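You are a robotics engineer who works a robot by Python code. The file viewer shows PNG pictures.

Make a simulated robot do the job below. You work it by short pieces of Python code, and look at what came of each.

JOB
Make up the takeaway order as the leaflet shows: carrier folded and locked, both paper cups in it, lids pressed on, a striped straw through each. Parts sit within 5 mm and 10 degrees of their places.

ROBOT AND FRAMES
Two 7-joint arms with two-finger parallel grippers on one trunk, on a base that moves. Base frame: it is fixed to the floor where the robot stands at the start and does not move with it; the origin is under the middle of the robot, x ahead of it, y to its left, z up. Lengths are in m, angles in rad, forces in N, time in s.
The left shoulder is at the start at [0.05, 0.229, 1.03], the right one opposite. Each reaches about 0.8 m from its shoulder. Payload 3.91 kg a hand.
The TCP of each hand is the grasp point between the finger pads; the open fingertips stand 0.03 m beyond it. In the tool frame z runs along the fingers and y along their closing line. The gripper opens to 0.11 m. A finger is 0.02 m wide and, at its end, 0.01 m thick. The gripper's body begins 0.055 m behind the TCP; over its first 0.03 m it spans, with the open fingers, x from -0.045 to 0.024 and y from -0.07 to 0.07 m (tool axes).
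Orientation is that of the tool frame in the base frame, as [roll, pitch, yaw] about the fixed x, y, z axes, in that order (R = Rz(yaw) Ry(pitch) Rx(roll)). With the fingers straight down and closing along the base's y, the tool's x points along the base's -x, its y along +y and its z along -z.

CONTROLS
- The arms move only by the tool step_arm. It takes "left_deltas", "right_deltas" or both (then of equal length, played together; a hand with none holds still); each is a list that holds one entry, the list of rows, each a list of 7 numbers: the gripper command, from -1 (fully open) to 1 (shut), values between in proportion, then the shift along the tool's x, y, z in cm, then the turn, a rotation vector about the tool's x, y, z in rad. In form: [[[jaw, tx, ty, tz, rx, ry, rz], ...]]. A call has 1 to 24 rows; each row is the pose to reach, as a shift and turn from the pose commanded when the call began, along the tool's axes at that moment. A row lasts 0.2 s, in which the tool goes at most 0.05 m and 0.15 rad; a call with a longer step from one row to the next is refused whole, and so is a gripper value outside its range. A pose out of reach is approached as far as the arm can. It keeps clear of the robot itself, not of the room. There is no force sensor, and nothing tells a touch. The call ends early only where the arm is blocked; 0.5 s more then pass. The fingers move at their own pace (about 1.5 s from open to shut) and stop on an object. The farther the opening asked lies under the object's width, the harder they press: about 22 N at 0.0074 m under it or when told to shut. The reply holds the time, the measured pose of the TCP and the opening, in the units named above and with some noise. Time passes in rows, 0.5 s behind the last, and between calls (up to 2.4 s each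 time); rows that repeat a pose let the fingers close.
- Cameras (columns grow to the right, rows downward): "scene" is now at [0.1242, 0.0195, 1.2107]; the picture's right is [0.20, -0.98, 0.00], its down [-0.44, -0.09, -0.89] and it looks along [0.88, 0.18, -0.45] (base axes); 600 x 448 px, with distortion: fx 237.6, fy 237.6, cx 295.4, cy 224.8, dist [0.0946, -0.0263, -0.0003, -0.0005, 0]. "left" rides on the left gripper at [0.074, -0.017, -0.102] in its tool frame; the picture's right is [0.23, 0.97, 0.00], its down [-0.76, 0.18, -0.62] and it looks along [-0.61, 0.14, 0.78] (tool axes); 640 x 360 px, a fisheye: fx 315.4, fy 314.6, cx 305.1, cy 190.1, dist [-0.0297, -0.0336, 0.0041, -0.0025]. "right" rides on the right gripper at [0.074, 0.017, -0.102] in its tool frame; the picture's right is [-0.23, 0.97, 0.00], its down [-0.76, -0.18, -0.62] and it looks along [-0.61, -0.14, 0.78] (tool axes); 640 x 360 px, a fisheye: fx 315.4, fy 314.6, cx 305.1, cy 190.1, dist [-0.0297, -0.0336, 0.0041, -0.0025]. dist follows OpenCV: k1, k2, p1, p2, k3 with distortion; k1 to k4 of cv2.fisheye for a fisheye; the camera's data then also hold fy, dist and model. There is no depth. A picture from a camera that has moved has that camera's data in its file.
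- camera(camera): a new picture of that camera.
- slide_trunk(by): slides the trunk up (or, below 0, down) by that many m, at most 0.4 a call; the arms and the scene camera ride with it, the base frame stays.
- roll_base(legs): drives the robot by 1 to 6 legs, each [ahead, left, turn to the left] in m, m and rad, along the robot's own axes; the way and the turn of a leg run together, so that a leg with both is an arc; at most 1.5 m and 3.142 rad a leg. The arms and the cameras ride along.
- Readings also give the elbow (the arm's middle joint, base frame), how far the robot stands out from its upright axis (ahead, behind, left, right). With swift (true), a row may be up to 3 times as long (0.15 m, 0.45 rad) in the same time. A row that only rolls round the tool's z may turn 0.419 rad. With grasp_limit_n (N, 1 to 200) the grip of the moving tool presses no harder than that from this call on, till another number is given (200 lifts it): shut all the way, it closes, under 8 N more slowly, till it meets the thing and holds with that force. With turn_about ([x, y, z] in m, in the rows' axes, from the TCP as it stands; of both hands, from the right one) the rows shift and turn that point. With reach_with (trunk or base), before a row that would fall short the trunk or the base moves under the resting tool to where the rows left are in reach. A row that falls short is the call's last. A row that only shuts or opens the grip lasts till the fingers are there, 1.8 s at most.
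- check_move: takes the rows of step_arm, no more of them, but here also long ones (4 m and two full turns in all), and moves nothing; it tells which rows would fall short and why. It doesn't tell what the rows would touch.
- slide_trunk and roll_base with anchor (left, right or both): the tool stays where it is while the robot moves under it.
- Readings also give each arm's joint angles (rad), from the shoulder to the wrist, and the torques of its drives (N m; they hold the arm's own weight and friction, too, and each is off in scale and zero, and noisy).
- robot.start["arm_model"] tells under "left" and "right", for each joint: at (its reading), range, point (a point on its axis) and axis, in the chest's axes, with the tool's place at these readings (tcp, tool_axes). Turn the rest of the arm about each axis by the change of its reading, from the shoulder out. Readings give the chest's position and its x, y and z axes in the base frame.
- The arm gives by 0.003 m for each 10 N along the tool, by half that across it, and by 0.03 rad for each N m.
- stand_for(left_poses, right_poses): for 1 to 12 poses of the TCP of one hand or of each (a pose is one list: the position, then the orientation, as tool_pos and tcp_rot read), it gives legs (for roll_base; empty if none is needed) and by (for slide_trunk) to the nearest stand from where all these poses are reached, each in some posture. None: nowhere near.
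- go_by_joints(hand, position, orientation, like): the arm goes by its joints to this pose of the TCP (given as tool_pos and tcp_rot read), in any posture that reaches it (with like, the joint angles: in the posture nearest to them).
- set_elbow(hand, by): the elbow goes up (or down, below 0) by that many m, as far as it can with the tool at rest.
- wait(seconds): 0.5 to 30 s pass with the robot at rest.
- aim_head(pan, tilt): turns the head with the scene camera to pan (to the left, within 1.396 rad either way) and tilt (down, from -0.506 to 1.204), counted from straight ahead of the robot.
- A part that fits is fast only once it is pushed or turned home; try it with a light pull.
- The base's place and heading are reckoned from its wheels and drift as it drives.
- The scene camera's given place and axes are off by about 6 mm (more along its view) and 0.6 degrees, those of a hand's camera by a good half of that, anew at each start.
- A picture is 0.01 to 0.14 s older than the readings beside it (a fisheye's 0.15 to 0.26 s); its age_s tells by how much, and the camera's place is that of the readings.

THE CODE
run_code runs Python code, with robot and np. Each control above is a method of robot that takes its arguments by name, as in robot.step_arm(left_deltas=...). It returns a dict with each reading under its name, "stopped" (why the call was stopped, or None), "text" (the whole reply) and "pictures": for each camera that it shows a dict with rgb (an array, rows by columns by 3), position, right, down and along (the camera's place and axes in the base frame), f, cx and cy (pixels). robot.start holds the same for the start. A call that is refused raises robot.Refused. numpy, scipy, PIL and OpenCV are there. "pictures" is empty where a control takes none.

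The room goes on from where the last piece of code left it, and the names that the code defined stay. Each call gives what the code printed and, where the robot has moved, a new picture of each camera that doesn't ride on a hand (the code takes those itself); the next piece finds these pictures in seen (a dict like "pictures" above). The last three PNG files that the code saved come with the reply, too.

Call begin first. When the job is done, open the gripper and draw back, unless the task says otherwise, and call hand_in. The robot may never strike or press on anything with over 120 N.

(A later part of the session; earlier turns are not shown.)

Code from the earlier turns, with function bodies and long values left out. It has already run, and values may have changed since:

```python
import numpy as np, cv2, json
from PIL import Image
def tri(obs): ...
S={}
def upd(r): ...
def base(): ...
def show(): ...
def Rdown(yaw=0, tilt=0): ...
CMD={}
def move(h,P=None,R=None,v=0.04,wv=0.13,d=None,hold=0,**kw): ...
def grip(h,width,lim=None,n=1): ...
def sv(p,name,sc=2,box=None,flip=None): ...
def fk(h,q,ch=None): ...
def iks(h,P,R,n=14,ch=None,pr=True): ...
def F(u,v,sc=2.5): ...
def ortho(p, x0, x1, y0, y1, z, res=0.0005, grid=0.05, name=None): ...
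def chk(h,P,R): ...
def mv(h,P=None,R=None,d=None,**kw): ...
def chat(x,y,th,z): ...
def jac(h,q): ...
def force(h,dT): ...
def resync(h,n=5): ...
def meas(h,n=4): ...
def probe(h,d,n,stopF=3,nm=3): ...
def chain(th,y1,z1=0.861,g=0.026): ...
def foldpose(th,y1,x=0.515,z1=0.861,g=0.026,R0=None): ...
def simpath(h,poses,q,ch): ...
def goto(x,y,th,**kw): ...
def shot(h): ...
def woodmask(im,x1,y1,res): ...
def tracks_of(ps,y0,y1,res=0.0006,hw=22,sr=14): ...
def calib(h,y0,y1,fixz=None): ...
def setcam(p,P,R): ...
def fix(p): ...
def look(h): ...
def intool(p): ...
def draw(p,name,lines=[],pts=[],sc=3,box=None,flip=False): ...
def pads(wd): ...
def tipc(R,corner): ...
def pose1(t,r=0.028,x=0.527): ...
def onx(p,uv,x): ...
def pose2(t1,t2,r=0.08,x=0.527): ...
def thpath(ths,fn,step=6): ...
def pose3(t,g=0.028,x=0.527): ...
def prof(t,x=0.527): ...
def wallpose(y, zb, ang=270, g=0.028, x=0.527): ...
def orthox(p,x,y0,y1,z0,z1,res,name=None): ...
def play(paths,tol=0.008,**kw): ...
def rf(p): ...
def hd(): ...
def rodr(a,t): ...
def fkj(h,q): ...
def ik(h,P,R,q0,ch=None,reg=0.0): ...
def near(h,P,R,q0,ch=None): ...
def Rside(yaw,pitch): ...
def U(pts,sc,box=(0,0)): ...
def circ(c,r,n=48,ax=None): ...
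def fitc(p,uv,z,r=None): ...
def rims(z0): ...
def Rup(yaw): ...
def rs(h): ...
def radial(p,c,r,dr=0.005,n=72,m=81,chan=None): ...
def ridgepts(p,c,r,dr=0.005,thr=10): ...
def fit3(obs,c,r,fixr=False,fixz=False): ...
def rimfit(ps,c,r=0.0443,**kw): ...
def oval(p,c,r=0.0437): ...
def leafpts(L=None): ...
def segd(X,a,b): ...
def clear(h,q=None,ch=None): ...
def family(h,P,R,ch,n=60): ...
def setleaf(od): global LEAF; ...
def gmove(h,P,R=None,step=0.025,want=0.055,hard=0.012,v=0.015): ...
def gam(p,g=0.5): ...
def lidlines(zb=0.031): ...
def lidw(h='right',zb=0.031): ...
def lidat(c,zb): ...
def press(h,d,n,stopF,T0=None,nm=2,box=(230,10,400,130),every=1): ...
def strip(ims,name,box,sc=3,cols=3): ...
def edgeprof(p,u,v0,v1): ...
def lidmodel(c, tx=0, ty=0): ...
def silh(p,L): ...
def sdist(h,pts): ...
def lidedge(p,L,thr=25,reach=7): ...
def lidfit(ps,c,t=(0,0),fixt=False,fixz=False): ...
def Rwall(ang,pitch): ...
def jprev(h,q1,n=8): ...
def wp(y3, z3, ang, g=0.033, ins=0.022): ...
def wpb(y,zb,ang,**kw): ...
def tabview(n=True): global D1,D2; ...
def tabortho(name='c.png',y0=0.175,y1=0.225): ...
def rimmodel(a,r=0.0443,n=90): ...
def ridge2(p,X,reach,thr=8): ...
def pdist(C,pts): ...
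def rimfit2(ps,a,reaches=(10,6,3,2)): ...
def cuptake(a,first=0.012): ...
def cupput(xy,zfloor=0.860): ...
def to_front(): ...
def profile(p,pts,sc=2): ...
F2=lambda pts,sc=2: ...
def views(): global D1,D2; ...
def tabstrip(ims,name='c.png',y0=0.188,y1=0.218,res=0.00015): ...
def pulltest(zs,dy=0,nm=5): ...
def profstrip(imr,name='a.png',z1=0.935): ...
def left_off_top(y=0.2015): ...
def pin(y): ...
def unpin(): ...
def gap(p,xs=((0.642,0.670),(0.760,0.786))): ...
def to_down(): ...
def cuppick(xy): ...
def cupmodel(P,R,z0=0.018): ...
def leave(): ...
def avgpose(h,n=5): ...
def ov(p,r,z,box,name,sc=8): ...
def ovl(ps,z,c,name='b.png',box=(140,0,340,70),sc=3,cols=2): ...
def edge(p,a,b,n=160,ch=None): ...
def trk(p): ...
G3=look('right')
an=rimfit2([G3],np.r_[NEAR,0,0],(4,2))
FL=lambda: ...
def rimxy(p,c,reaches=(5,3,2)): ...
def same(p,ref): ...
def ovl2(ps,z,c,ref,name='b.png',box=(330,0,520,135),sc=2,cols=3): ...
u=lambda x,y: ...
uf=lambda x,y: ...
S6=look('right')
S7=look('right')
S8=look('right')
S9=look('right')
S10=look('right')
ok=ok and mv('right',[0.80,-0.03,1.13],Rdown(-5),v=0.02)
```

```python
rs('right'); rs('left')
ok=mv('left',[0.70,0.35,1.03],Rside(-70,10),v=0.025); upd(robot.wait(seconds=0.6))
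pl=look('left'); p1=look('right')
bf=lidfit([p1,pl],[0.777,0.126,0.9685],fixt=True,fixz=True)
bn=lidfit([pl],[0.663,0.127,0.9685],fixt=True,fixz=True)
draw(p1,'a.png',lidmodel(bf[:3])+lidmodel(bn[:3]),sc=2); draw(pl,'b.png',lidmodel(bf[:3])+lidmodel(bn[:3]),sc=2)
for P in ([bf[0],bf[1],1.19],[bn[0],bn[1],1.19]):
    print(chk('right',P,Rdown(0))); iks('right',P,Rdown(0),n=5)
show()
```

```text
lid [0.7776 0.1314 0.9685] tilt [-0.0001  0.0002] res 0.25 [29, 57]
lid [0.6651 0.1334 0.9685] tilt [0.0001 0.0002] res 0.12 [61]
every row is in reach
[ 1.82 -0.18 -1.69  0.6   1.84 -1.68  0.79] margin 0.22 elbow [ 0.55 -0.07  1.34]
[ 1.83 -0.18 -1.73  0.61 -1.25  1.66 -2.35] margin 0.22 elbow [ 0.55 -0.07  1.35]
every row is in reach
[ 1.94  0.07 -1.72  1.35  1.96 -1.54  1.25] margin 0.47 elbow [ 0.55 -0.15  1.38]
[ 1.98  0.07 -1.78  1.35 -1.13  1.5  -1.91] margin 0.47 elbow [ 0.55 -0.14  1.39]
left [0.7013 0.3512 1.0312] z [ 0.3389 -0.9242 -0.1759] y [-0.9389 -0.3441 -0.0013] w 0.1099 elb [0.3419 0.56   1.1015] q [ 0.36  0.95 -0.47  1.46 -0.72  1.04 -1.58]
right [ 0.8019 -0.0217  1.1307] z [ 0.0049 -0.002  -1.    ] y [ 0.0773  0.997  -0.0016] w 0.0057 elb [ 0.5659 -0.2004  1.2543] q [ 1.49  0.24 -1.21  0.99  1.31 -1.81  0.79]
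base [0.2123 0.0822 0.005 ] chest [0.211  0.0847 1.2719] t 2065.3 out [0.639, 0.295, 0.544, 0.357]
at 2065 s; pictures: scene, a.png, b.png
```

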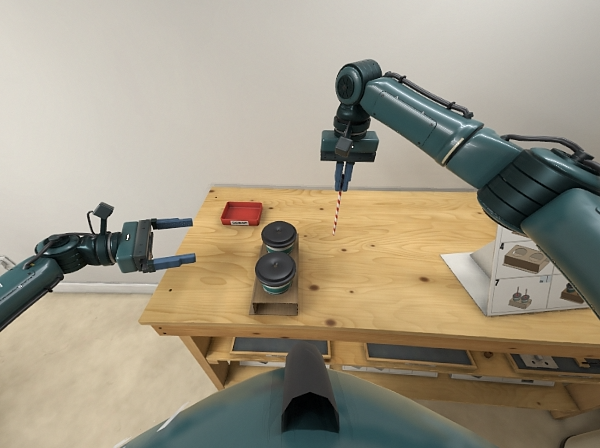

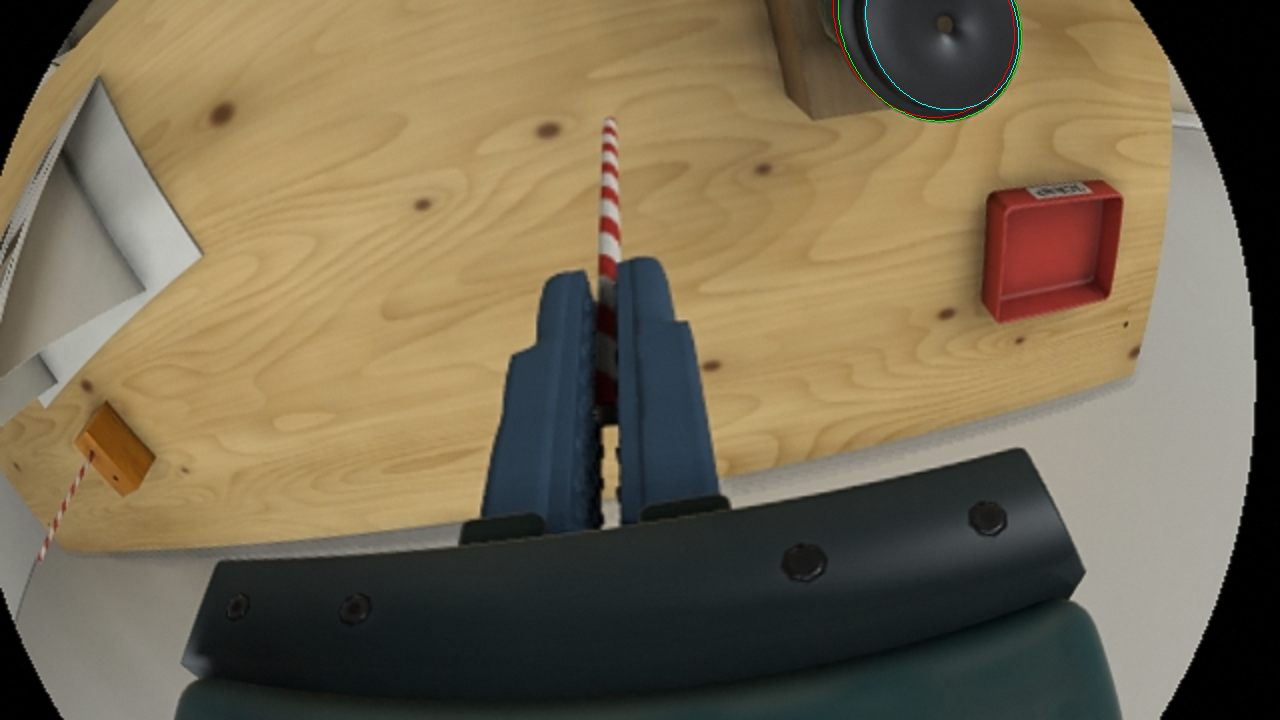

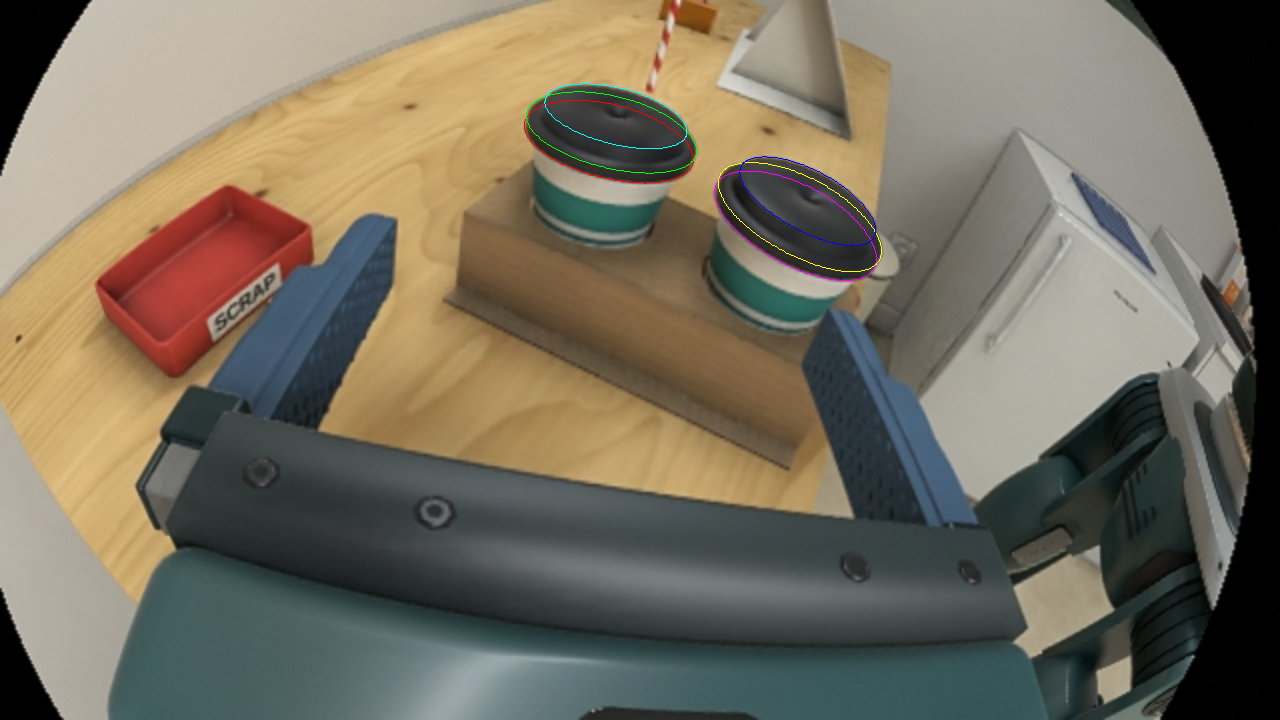

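```python
b0=base(); goto(b0[0]+0.02,b0[1]+0.033,b0[2]); rs('right'); rs('left')
ok=mv('right',[0.79,0.02,1.19],Rdown(0),v=0.02)
ok=ok and mv('right',[bf[0],bf[1],1.19],Rdown(0),v=0.015)
ok=mv('left',[0.755,0.30,0.975],Rside(-85,5),v=0.02); upd(robot.wait(seconds=0.8))
pl=look('left'); p1=look('right'); show()
bf=lidfit([p1,pl],bf[:3],fixt=True,fixz=True)
sv(gam(p1),'a.png',8,box=(245,10,365,130)); sv(gam(pl),'b.png',6,box=(230,0,390,110))
```

```text
base [0.2302 0.1177 0.004 ]
left [0.7552 0.2995 0.9749] z [ 0.0847 -0.9925 -0.0886] y [-0.9964 -0.0852  0.0025] w 0.1099 elb [0.446  0.5062 1.0666] q [ 0.63  0.57 -0.64  0.98 -0.82  1.36 -1.76]
right [0.7776 0.1308 1.1919] z [ 0.001  -0.0016 -1.    ] y [ 0.0044  1.     -0.0016] w 0.0057 elb [ 0.5867 -0.0906  1.3078] q [ 1.67  0.   -1.34  0.92  1.51 -1.82  0.94]
base [0.2304 0.1179 0.004 ] chest [0.2298 0.118  1.2715] t 2074.4 out [0.597, 0.295, 0.458, 0.295]
lid [0.778  0.1308 0.9685] tilt [-0.002  -0.0003] res 0.71 [55, 56]
at 2074 s; pictures: scene, a.png, b.png
```

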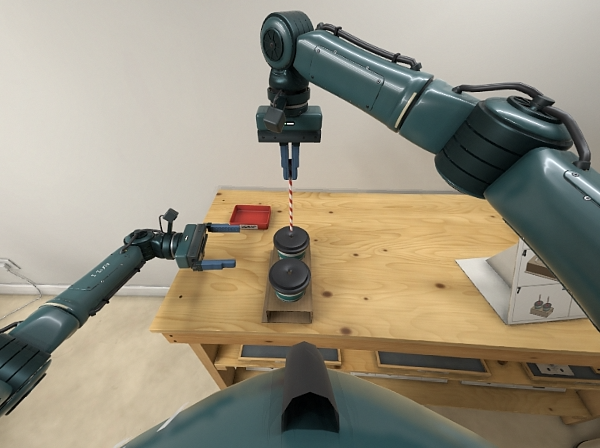

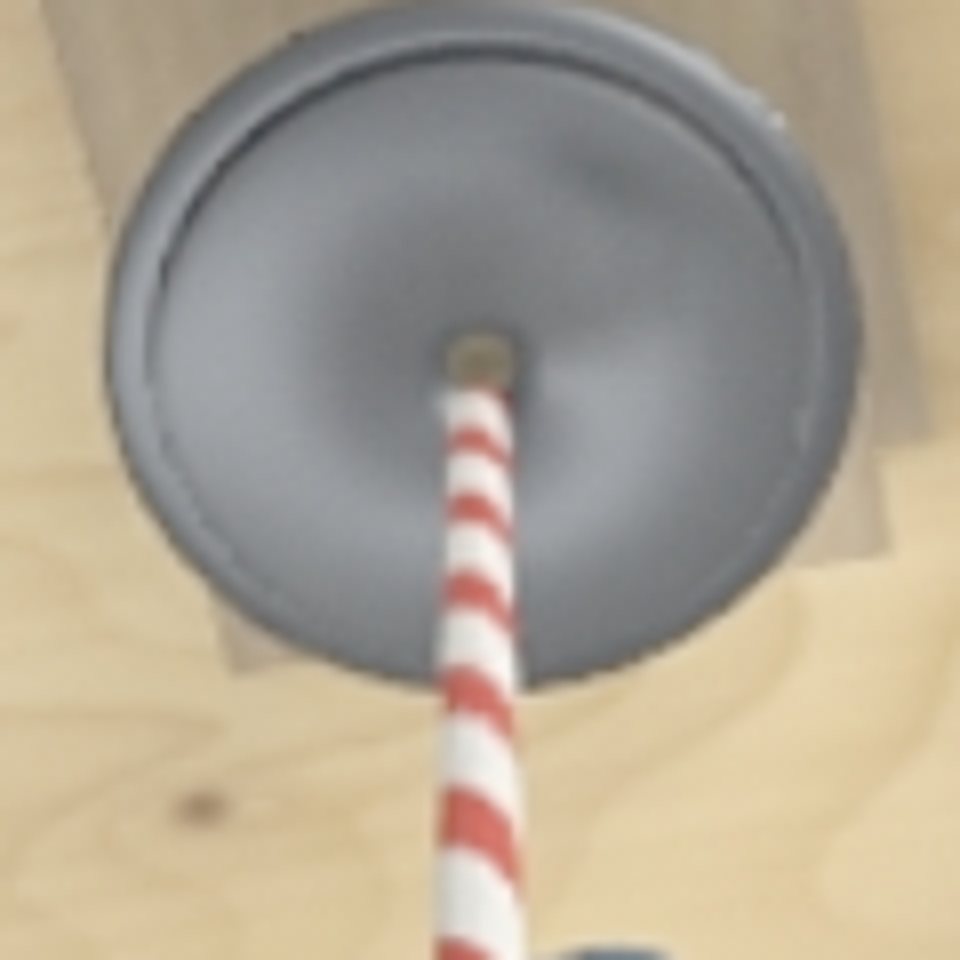

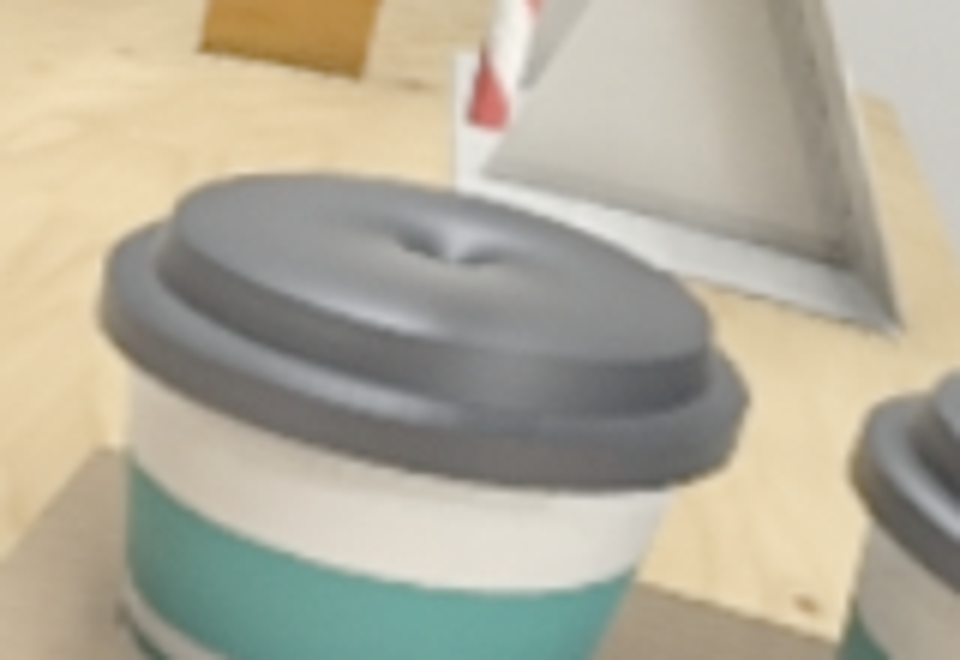

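```python
br=(245,10); bl=(230,0)
H=tri([(p1,U([(481,364)],8,br)[0]),(pl,U([(447,249)],6,bl)[0])])
T=tri([(p1,U([(481,412)],8,br)[0]),(pl,U([(487,124)],6,bl)[0])])
print(H,T,T[0]-H[0],'tip in tool',p1['R'].T@(T[0]-p1['P']))
d=H[0]-T[0]
move('right',d=[d[0],d[1],d[2]+0.005],v=0.004); upd(robot.wait(seconds=0.8))
pl=look('left'); p1=look('right')
sv(gam(p1),'a.png',16,box=(280,35,330,85)); sv(gam(pl),'b.png',16,box=(280,10,335,60))
```

```text
(array([0.7774, 0.1308, 0.9836]), [0.0, 0.0]) (array([0.7773, 0.1307, 1.0039]), [0.0007, 0.0007]) [-0.0001 -0.0001  0.0203] tip in tool [ 0.001  -0.0003  0.1879]
at 2077 s; pictures: scene, a.png, b.png
```

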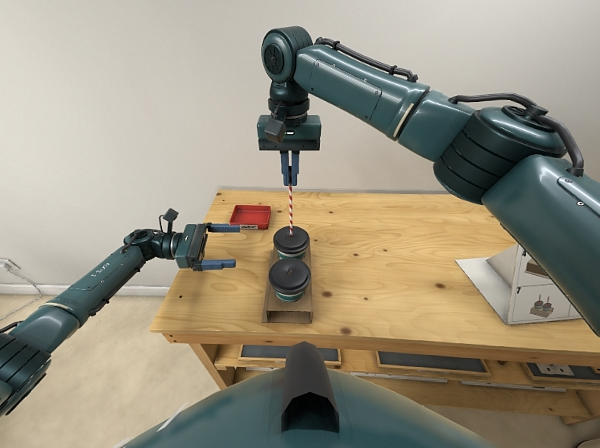

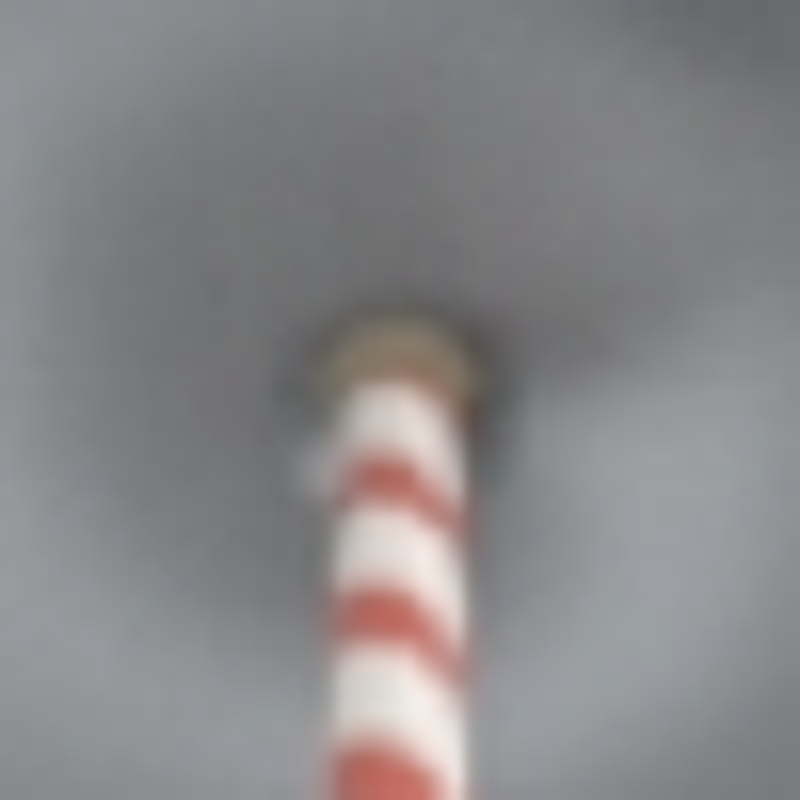

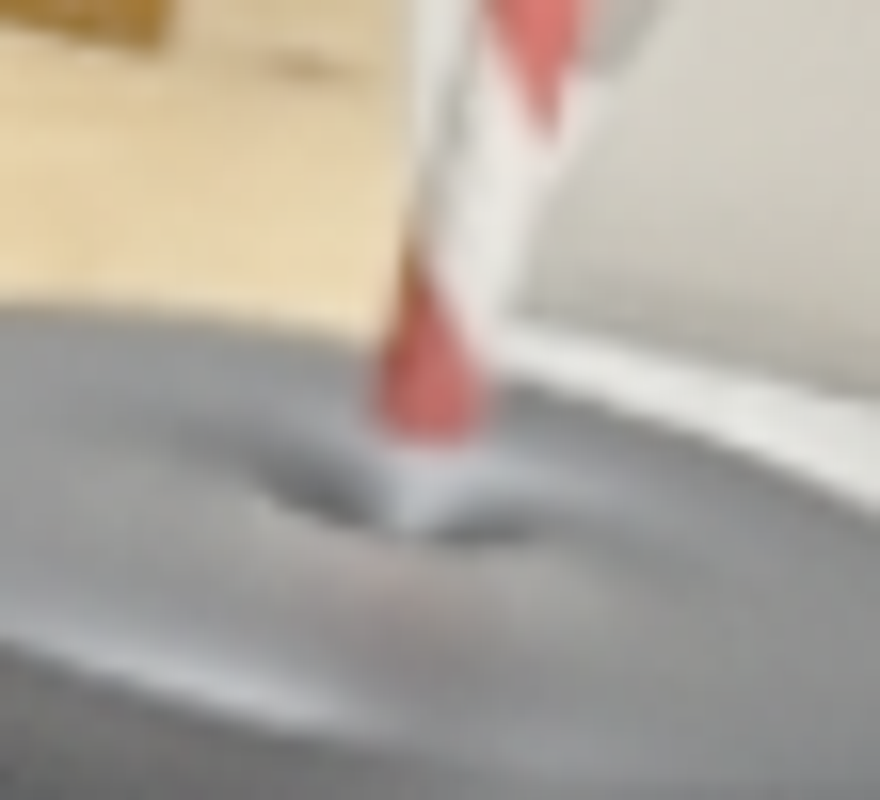

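```python
TR0,ims=press('right',[0,0,-0.002],7,1.8)
p2=look('right')
strip([gam(p) for p in ims],'a.png',(280,0,335,60),sc=6,cols=4)
strip([p1,p2],'b.png',(255,10,355,230),sc=4,cols=2)
```

```text
0 cmd [0.7777 0.1315 1.1727] meas [0.778  0.1315 1.1733] fk [0.7786 0.1319 1.1738] F [-0.4  0.1  0.3] chest 1.2715
1 cmd [0.7777 0.1315 1.1707] meas [0.7778 0.1315 1.1715] fk [0.7786 0.1322 1.1719] F [ 0.1 -0.1 -0.2] chest 1.2715
2 cmd [0.7777 0.1315 1.1687] meas [0.7773 0.1314 1.1682] fk [0.778  0.1329 1.17  ] F [ 0.5  0.1 -0. ] chest 1.2715
3 cmd [0.7777 0.1315 1.1667] meas [0.7778 0.1314 1.168 ] fk [0.7782 0.1324 1.1673] F [ 0.3  0.5 -0.1] chest 1.2715
4 cmd [0.7777 0.1315 1.1647] meas [0.7781 0.1321 1.1655] fk [0.7783 0.1318 1.1654] F [ 0.2  0.4 -0.8] chest 1.2715
5 cmd [0.7777 0.1315 1.1627] meas [0.7777 0.1313 1.164 ] fk [0.7783 0.1323 1.1635] F [ 0.4  0.4 -0.3] chest 1.2715
6 cmd [0.7777 0.1315 1.1607] meas [0.779  0.1321 1.161 ] fk [0.7789 0.1318 1.1616] F [ 0.2 -0.1  0.1] chest 1.2715
at 2094 s; pictures: scene, a.png, b.png
```

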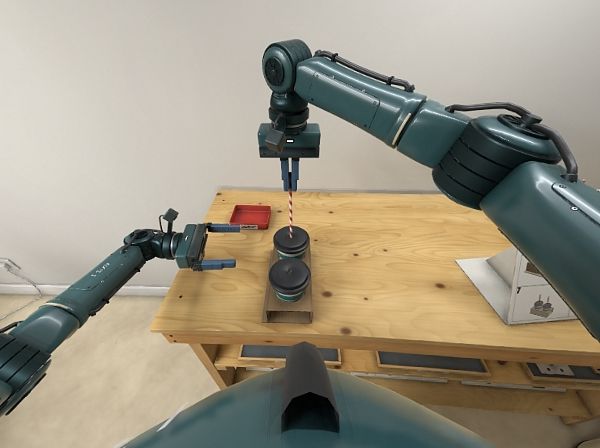

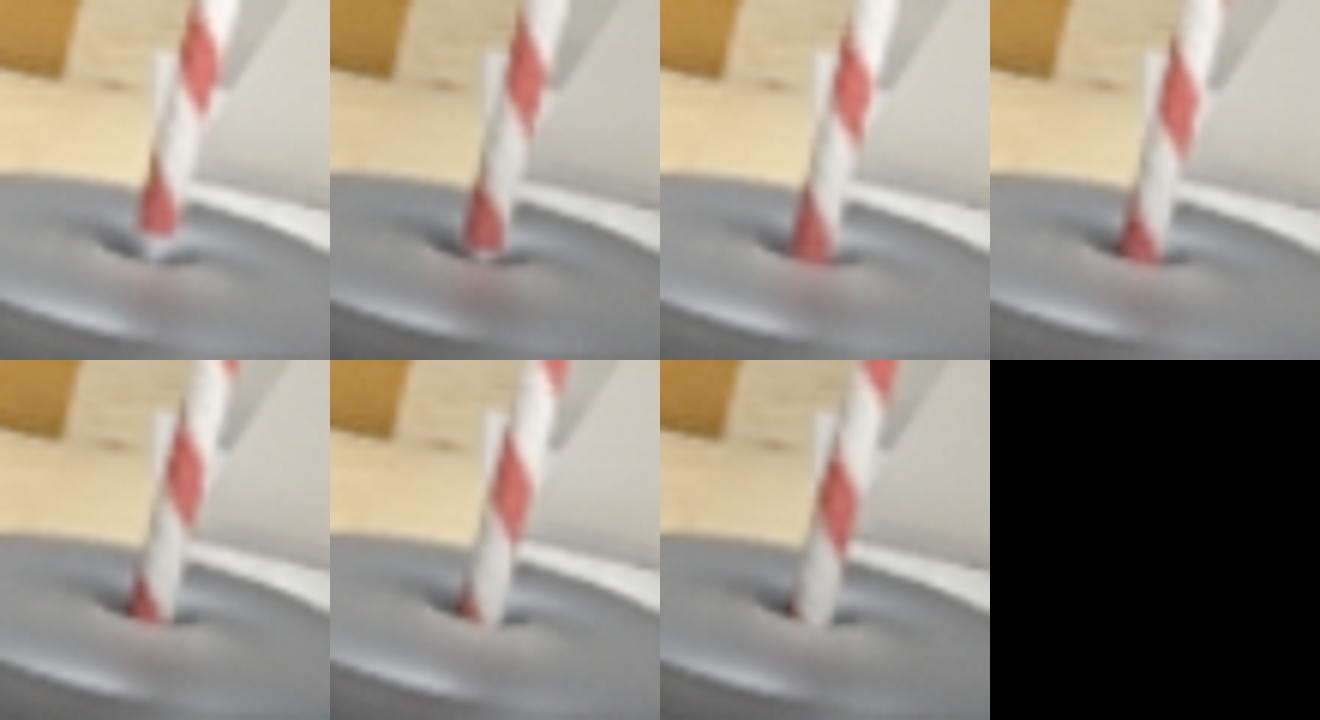

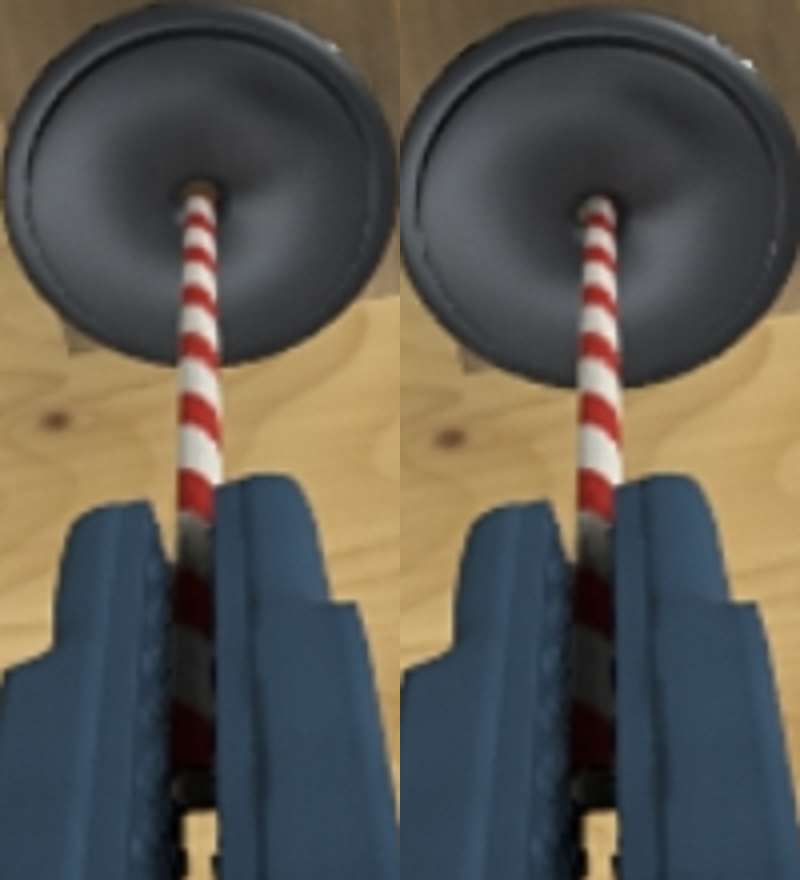

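```python
grip('left',0.0,lim=20)
xm=(bf[0]+bn[0])/2; ye=(bf[1]+bn[1])/2+0.0515
print(xm,ye)
mv('left',[xm,ye+0.075,0.948],Rside(-88,5),v=0.015)
mv('left',[xm,ye+0.024,0.941],Rside(-88,5),v=0.01); upd(robot.wait(seconds=0.5))
LH=look('left'); draw(LH,'a.png',[[[xm-0.114,ye+0.001,0.918],[xm+0.114,ye-0.001,0.918]]]+lidmodel(bf[:3])[:1],sc=2); show(); print(S['right_gripper_width'])
```

```text
left width 0.0
0.7215346983439583 0.18363475358477319
left [0.722  0.208  0.9417] z [ 0.0409 -0.9952 -0.0887] y [-0.9991 -0.0413  0.0019] w 0.0 elb [0.4352 0.4765 1.0367] q [ 0.54  0.47 -0.7   1.11 -0.89  1.2  -1.76]
right [0.779  0.1322 1.161 ] z [ 0.001  -0.0016 -1.    ] y [ 0.0044  1.     -0.0016] w 0.0057 elb [ 0.5886 -0.0969  1.2909] q [ 1.62  0.02 -1.35  0.96  1.48 -1.78  0.95]
base [0.2304 0.1179 0.004 ] chest [0.2297 0.1181 1.2715] t 2099.2 out [0.596, 0.295, 0.429, 0.295]
0.0057
at 2099 s; pictures: scene, a.png
```

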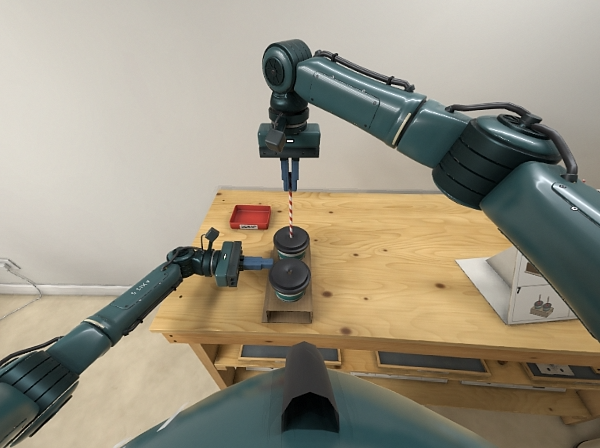

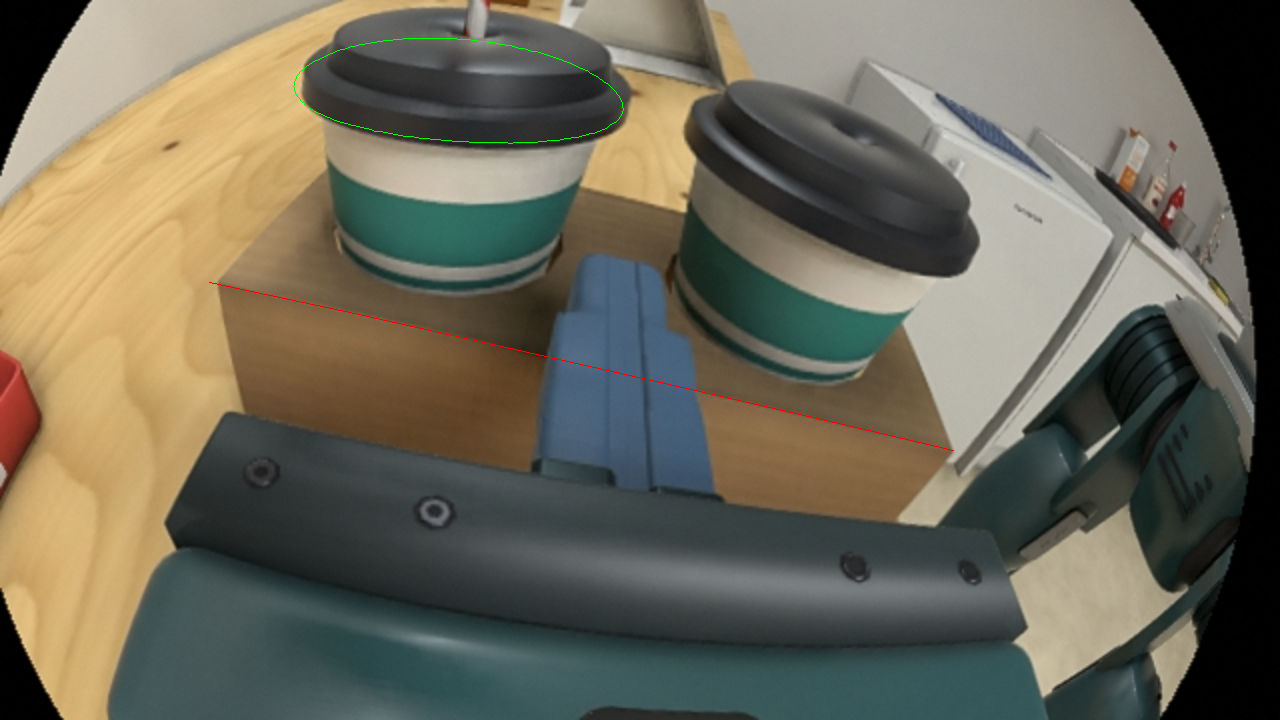

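```python
move('left',d=[0,0,-0.007],v=0.003)
TL0,_=press('left',[0,0,-0.001],10,4.5)
L0=look('left'); Gs=[look('right')]
for i in range(6):
    P,R,T0=meas('right',2)
    move('right',d=[0,0,-0.015],v=0.003); P,R,T=meas('right',2)
    F=force('right',T-T0); Gs.append(look('right')); print(P,fk('right',S['right_joint angles'])[0],np.round(F,1),S['right_gripper_width'])
    if F[2]>2: break
strip(Gs,'a.png',(255,20,355,230),sc=3,cols=4); L1=look('left'); strip([L0,L1],'b.png',(130,0,350,150),sc=3,cols=2); FL()
```

```text
0 cmd [0.7215 0.2076 0.933 ] meas [0.7216 0.2081 0.9336] fk [0.7219 0.208  0.9329] F [-0.2  0.4  0.2] chest 1.2715
1 cmd [0.7215 0.2076 0.932 ] meas [0.7214 0.2074 0.933 ] fk [0.7222 0.2088 0.9313] F [-0.2  0.4  0.2] chest 1.2715
2 cmd [0.7215 0.2076 0.931 ] meas [0.7218 0.2083 0.9315] fk [0.7218 0.2084 0.9307] F [-0.2  0.6  1.2] chest 1.2715
3 cmd [0.7215 0.2076 0.93  ] meas [0.722  0.2083 0.9313] fk [0.7224 0.2086 0.9308] F [ 0.1 -0.   3. ] chest 1.2715
4 cmd [0.7215 0.2076 0.929 ] meas [0.7223 0.2085 0.9311] fk [0.7223 0.2081 0.9307] F [-0.5  0.7  5.1] chest 1.2715
[0.7785 0.1318 1.1455] [0.7781 0.1326 1.1467] [-0.4 -0.3 -0.9] 0.0057
[0.7774 0.1318 1.1312] [0.7779 0.1322 1.131 ] [ 0.  -0.2 -0.7] 0.0057
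[0.777  0.1316 1.1168] [0.7773 0.1322 1.1166] [-0.  -0.5 -0.4] 0.0057
[0.7778 0.1324 1.1021] [0.7783 0.1313 1.1012] [-0.1 -0.8  0.5] 0.0057
[0.7775 0.1313 1.0858] [0.779  0.1321 1.0853] [-0.  -0.5 -0.4] 0.0057
[0.7775 0.1334 1.0716] [0.778  0.1328 1.0706] [-0.5 -0.8  0.1] 0.0057
left force [-0.3  0.6  5. ] chest 1.2732
at 2136 s; pictures: scene, a.png, b.png
```

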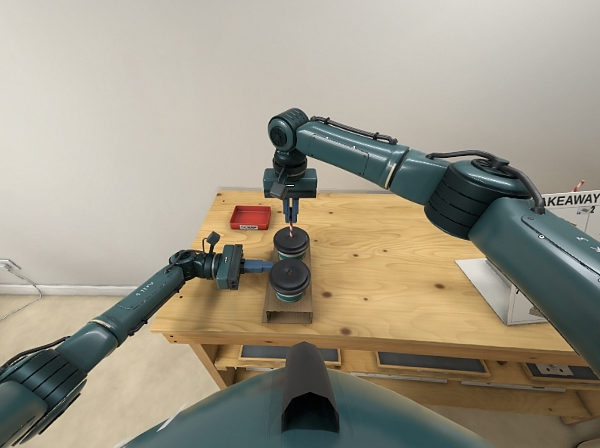

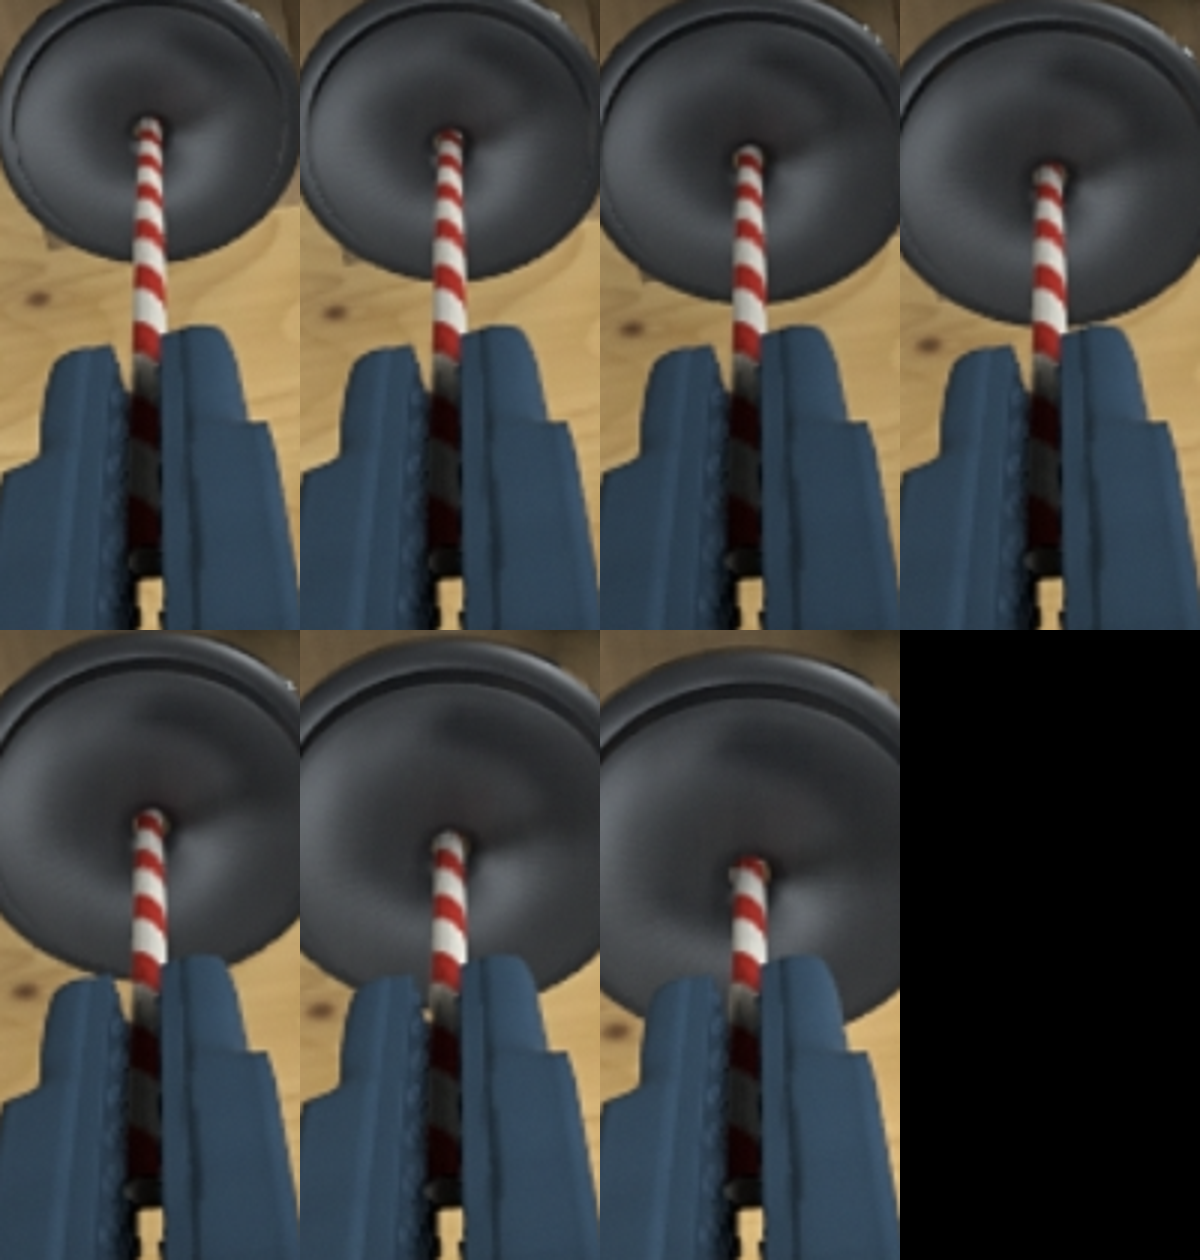

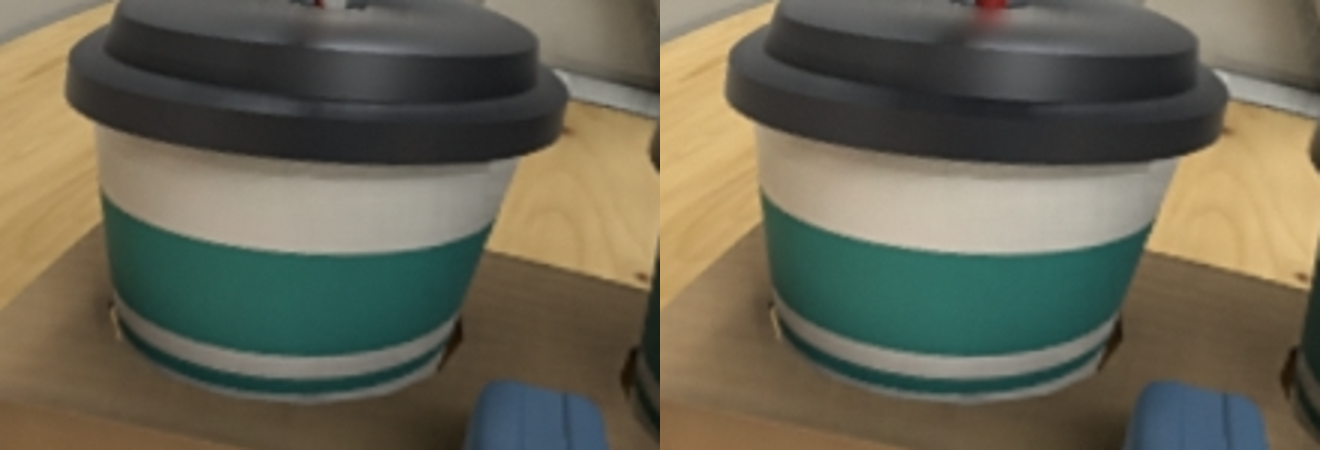

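```python
TR0,_=press('right',[0,0,-0.0013],19,2.2)
G=look('right'); strip([Gs[-1],G],'a.png',(255,60,355,230),sc=4,cols=2); print(S['right_gripper_width'])
```

```text
0 cmd [0.7777 0.1315 1.0694] meas [0.7767 0.1319 1.0688] fk [0.7789 0.1328 1.0699] F [-0.4 -0.   0.5] chest 1.2732
1 cmd [0.7777 0.1315 1.0681] meas [0.7767 0.1312 1.069 ] fk [0.7784 0.1332 1.0685] F [-0.5  0.5  0. ] chest 1.2732
2 cmd [0.7777 0.1315 1.0668] meas [0.7785 0.1319 1.0674] fk [0.7781 0.1329 1.0666] F [-0.6  0.5  0.3] chest 1.2732
3 cmd [0.7777 0.1315 1.0655] meas [0.7793 0.1305 1.0664] fk [0.7786 0.133  1.0654] F [-0.2 -0.1  0.7] chest 1.2732
4 cmd [0.7777 0.1315 1.0642] meas [0.7775 0.1307 1.0656] fk [0.7787 0.1331 1.0644] F [ 0.2  0.2 -0.2] chest 1.2732
5 cmd [0.7777 0.1315 1.0629] meas [0.7774 0.132  1.0636] fk [0.7791 0.1323 1.0634] F [0.4 0.4 0.2] chest 1.2732
6 cmd [0.7777 0.1315 1.0616] meas [0.7778 0.1327 1.0635] fk [0.7785 0.133  1.0616] F [ 0.4  0.8 -0.4] chest 1.2732
7 cmd [0.7777 0.1315 1.0603] meas [0.7783 0.1325 1.0623] fk [0.7789 0.1321 1.0616] F [-0.   0.2  0.6] chest 1.2732
8 cmd [0.7777 0.1315 1.059 ] meas [0.7774 0.1302 1.0606] fk [0.7781 0.1327 1.0592] F [-0.1  0.3 -0.1] chest 1.2732
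9 cmd [0.7777 0.1315 1.0577] meas [0.7776 0.1325 1.0595] fk [0.7786 0.1325 1.0581] F [-0.7  0.5  0. ] chest 1.2732
10 cmd [0.7777 0.1315 1.0564] meas [0.7777 0.1317 1.0586] fk [0.7789 0.1325 1.0574] F [-0.7  0.2  2. ] chest 1.2732
11 cmd [0.7777 0.1315 1.0551] meas [0.7773 0.1316 1.0585] fk [0.7783 0.1332 1.0578] F [-0.1  0.6  4.4] chest 1.2732
0.0057
at 2163 s; pictures: scene, a.png
```

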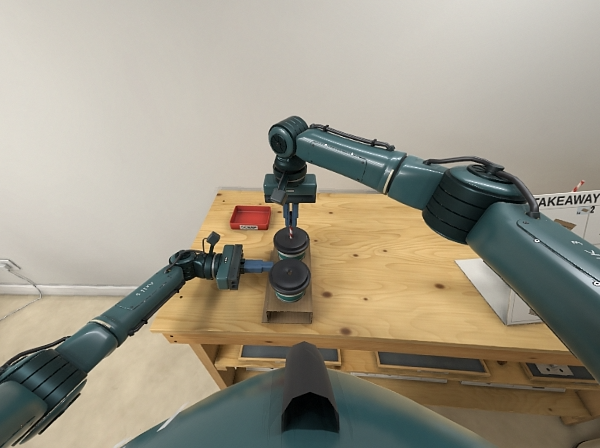

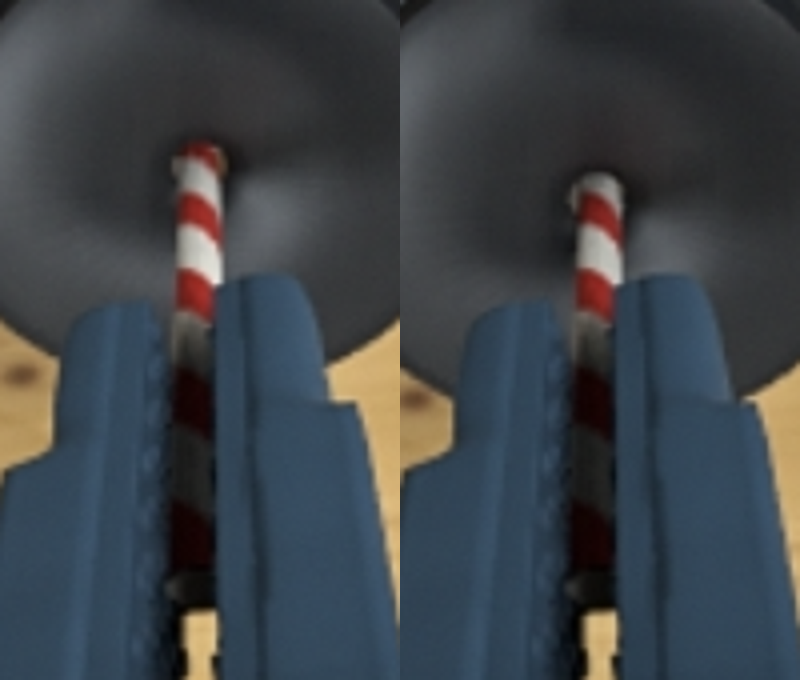

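```python
c=an[:2]
L=[circ([c[0],c[1],z],r) for z,r in ((0.863,0.0295),(0.870,0.029))]
a_=draw(gam(G3,1.6),None,L,sc=7,box=(265,15,360,100)); im=Image.fromarray(gam(G3,1.6)['rgb']).crop((265,15,360,100)).resize(a_.size,Image.BICUBIC)
Image.fromarray(np.hstack([np.array(a_),np.array(im)])).save('a.png'); print(an)
```

```text
[ 0.6633  0.1394  0.9732 -0.5789 -0.0327]
at 2163 s; pictures: a.png
```

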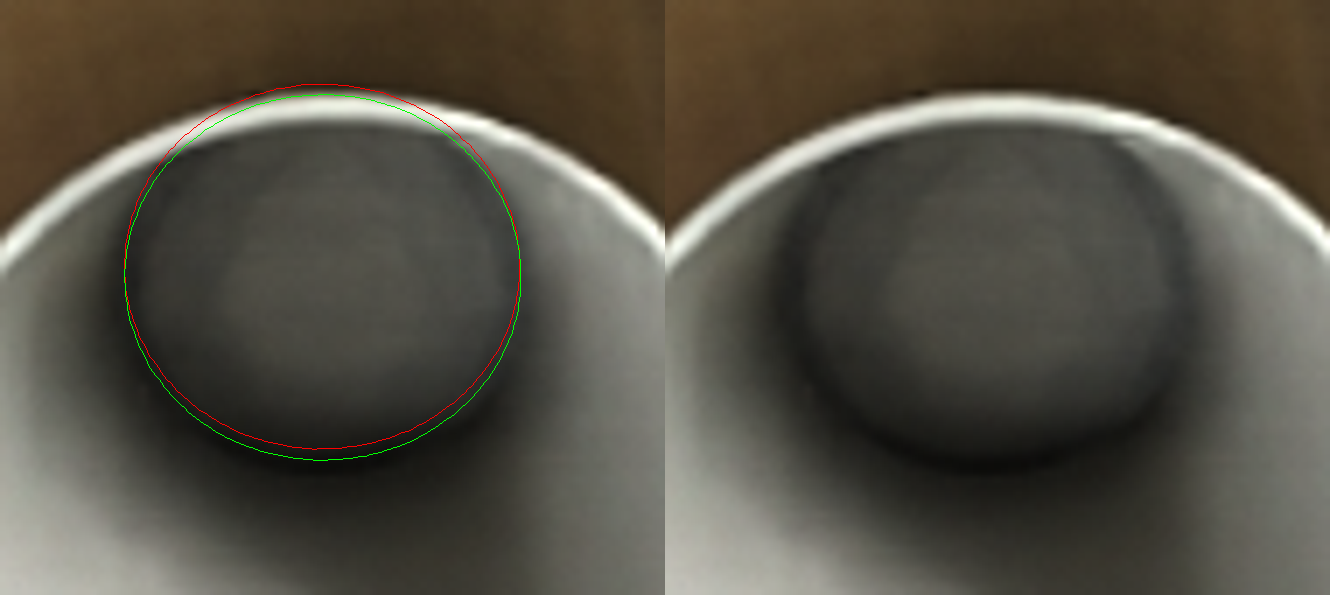

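```python
press('right',[0,0,-0.0012],1,20,T0=TR0)
G=look('right'); A=look('left')
move('right',[CMD['right'][0][0],CMD['right'][0][1],1.0577],v=0.001); upd(robot.wait(seconds=0.5)); B=look('left')
_,ims=press('right',[0,0,0.0012],3,1.5,T0=TR0)
for p in [A,B]+ims: print(*trk(p))
G2=look('right'); strip([G,G2],'a.png',(255,60,355,230),sc=4,cols=2); strip([B,ims[-1]],'b.png',(130,0,350,150),sc=3,cols=2)
```

```text
0 cmd [0.7777 0.1315 1.0539] meas [0.7789 0.1316 1.0568] fk [0.7793 0.1325 1.0565] F [-0.1 -0.3  5.5] chest 1.2732
0 cmd [0.7777 0.1315 1.0589] meas [0.7779 0.1318 1.0582] fk [0.7781 0.133  1.0589] F [0.  0.  0.3] chest 1.2732
1 cmd [0.7777 0.1315 1.0601] meas [0.7778 0.1335 1.0603] fk [0.7791 0.1326 1.0602] F [-0.1 -0.3  0.5] chest 1.2732
2 cmd [0.7777 0.1315 1.0613] meas [0.7775 0.1314 1.0616] fk [0.7787 0.1331 1.0613] F [-0.6 -0.   0.7] chest 1.2732
[ 0.19 -0.66 -0.73] [6.72 6.44 7.44] [6.76 9.32]
[ 0.29 -0.59 -0.67] [6.3  6.19 7.41] [7.06 9.85]
[ 0.32 -0.6  -0.64] [6.3  6.17 7.41] [7.06 9.81]
[ 0.27 -0.63 -0.64] [6.28 6.15 7.41] [6.97 9.82]
[ 0.3  -0.6  -0.64] [6.29 6.15 7.42] [6.92 9.83]
at 2174 s; pictures: scene, a.png, b.png
```

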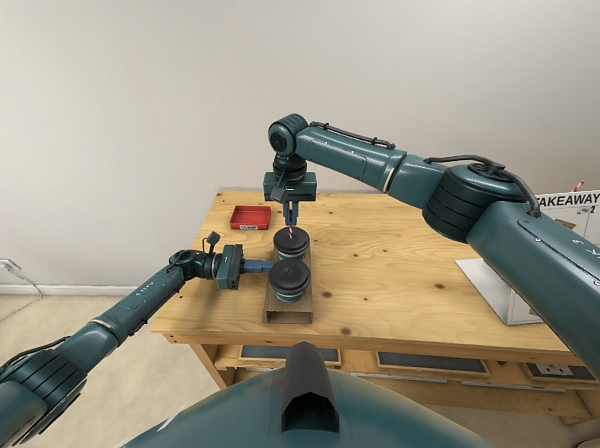

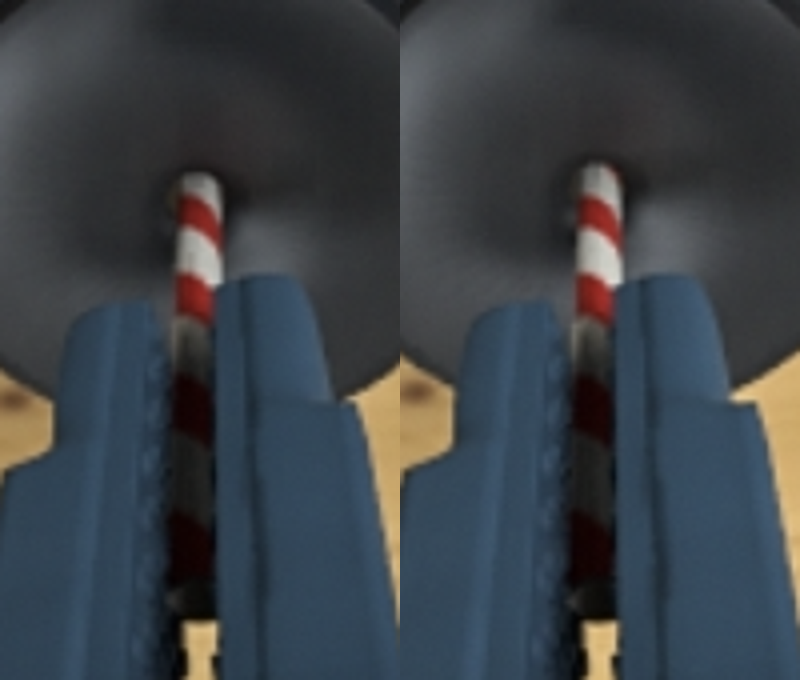

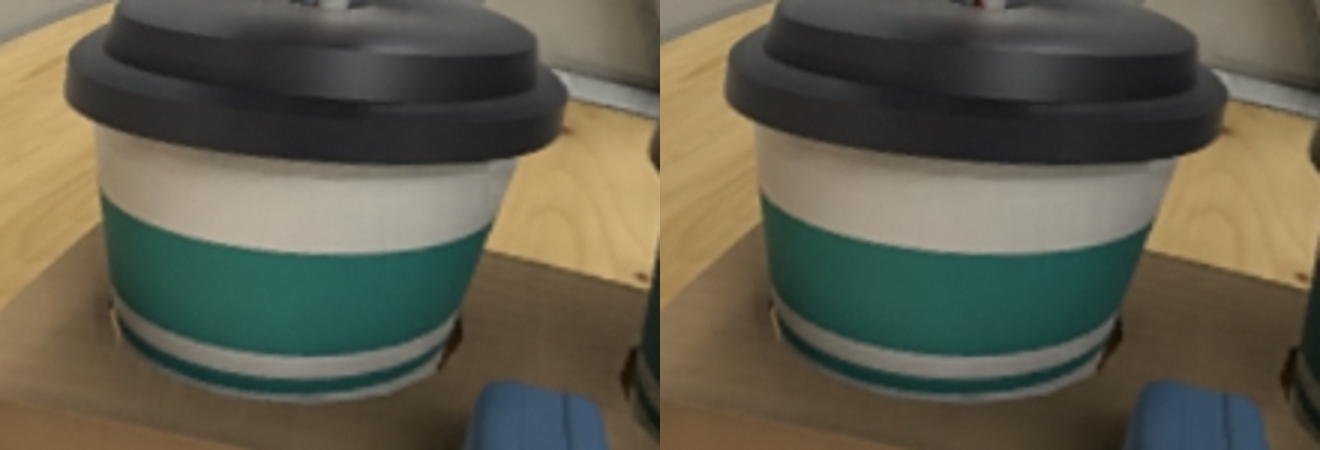

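```python
move('right',d=[0,-0.0004,-0.004],v=0.001)
press('right',[0,0,-0.0007],5,1.0,T0=TR0)
grip('right',0.03,n=2); upd(robot.wait(seconds=1.0))
G=look('right')
move('right',d=[0,0,0.06],v=0.008); upd(robot.wait(seconds=1.0)); G2=look('right')
strip([G,G2],'a.png',(205,0,405,260),sc=3,cols=2); FL()
```

```text
0 cmd [0.7777 0.1311 1.0566] meas [0.7783 0.1293 1.059 ] fk [0.7789 0.1318 1.0573] F [-0.5  0.1  0.2] chest 1.2732
1 cmd [0.7777 0.1311 1.0559] meas [0.7769 0.1304 1.0574] fk [0.7784 0.1324 1.0564] F [ 0.1 -0.1  0.1] chest 1.2732
2 cmd [0.7777 0.1311 1.0552] meas [0.7772 0.1306 1.0569] fk [0.7783 0.1327 1.0554] F [-1.1 -0.4  3.2] chest 1.2732
right width 0.0296
left force [-0.4  0.3  5.4] chest 1.2725
at 2188 s; pictures: scene, a.png
```

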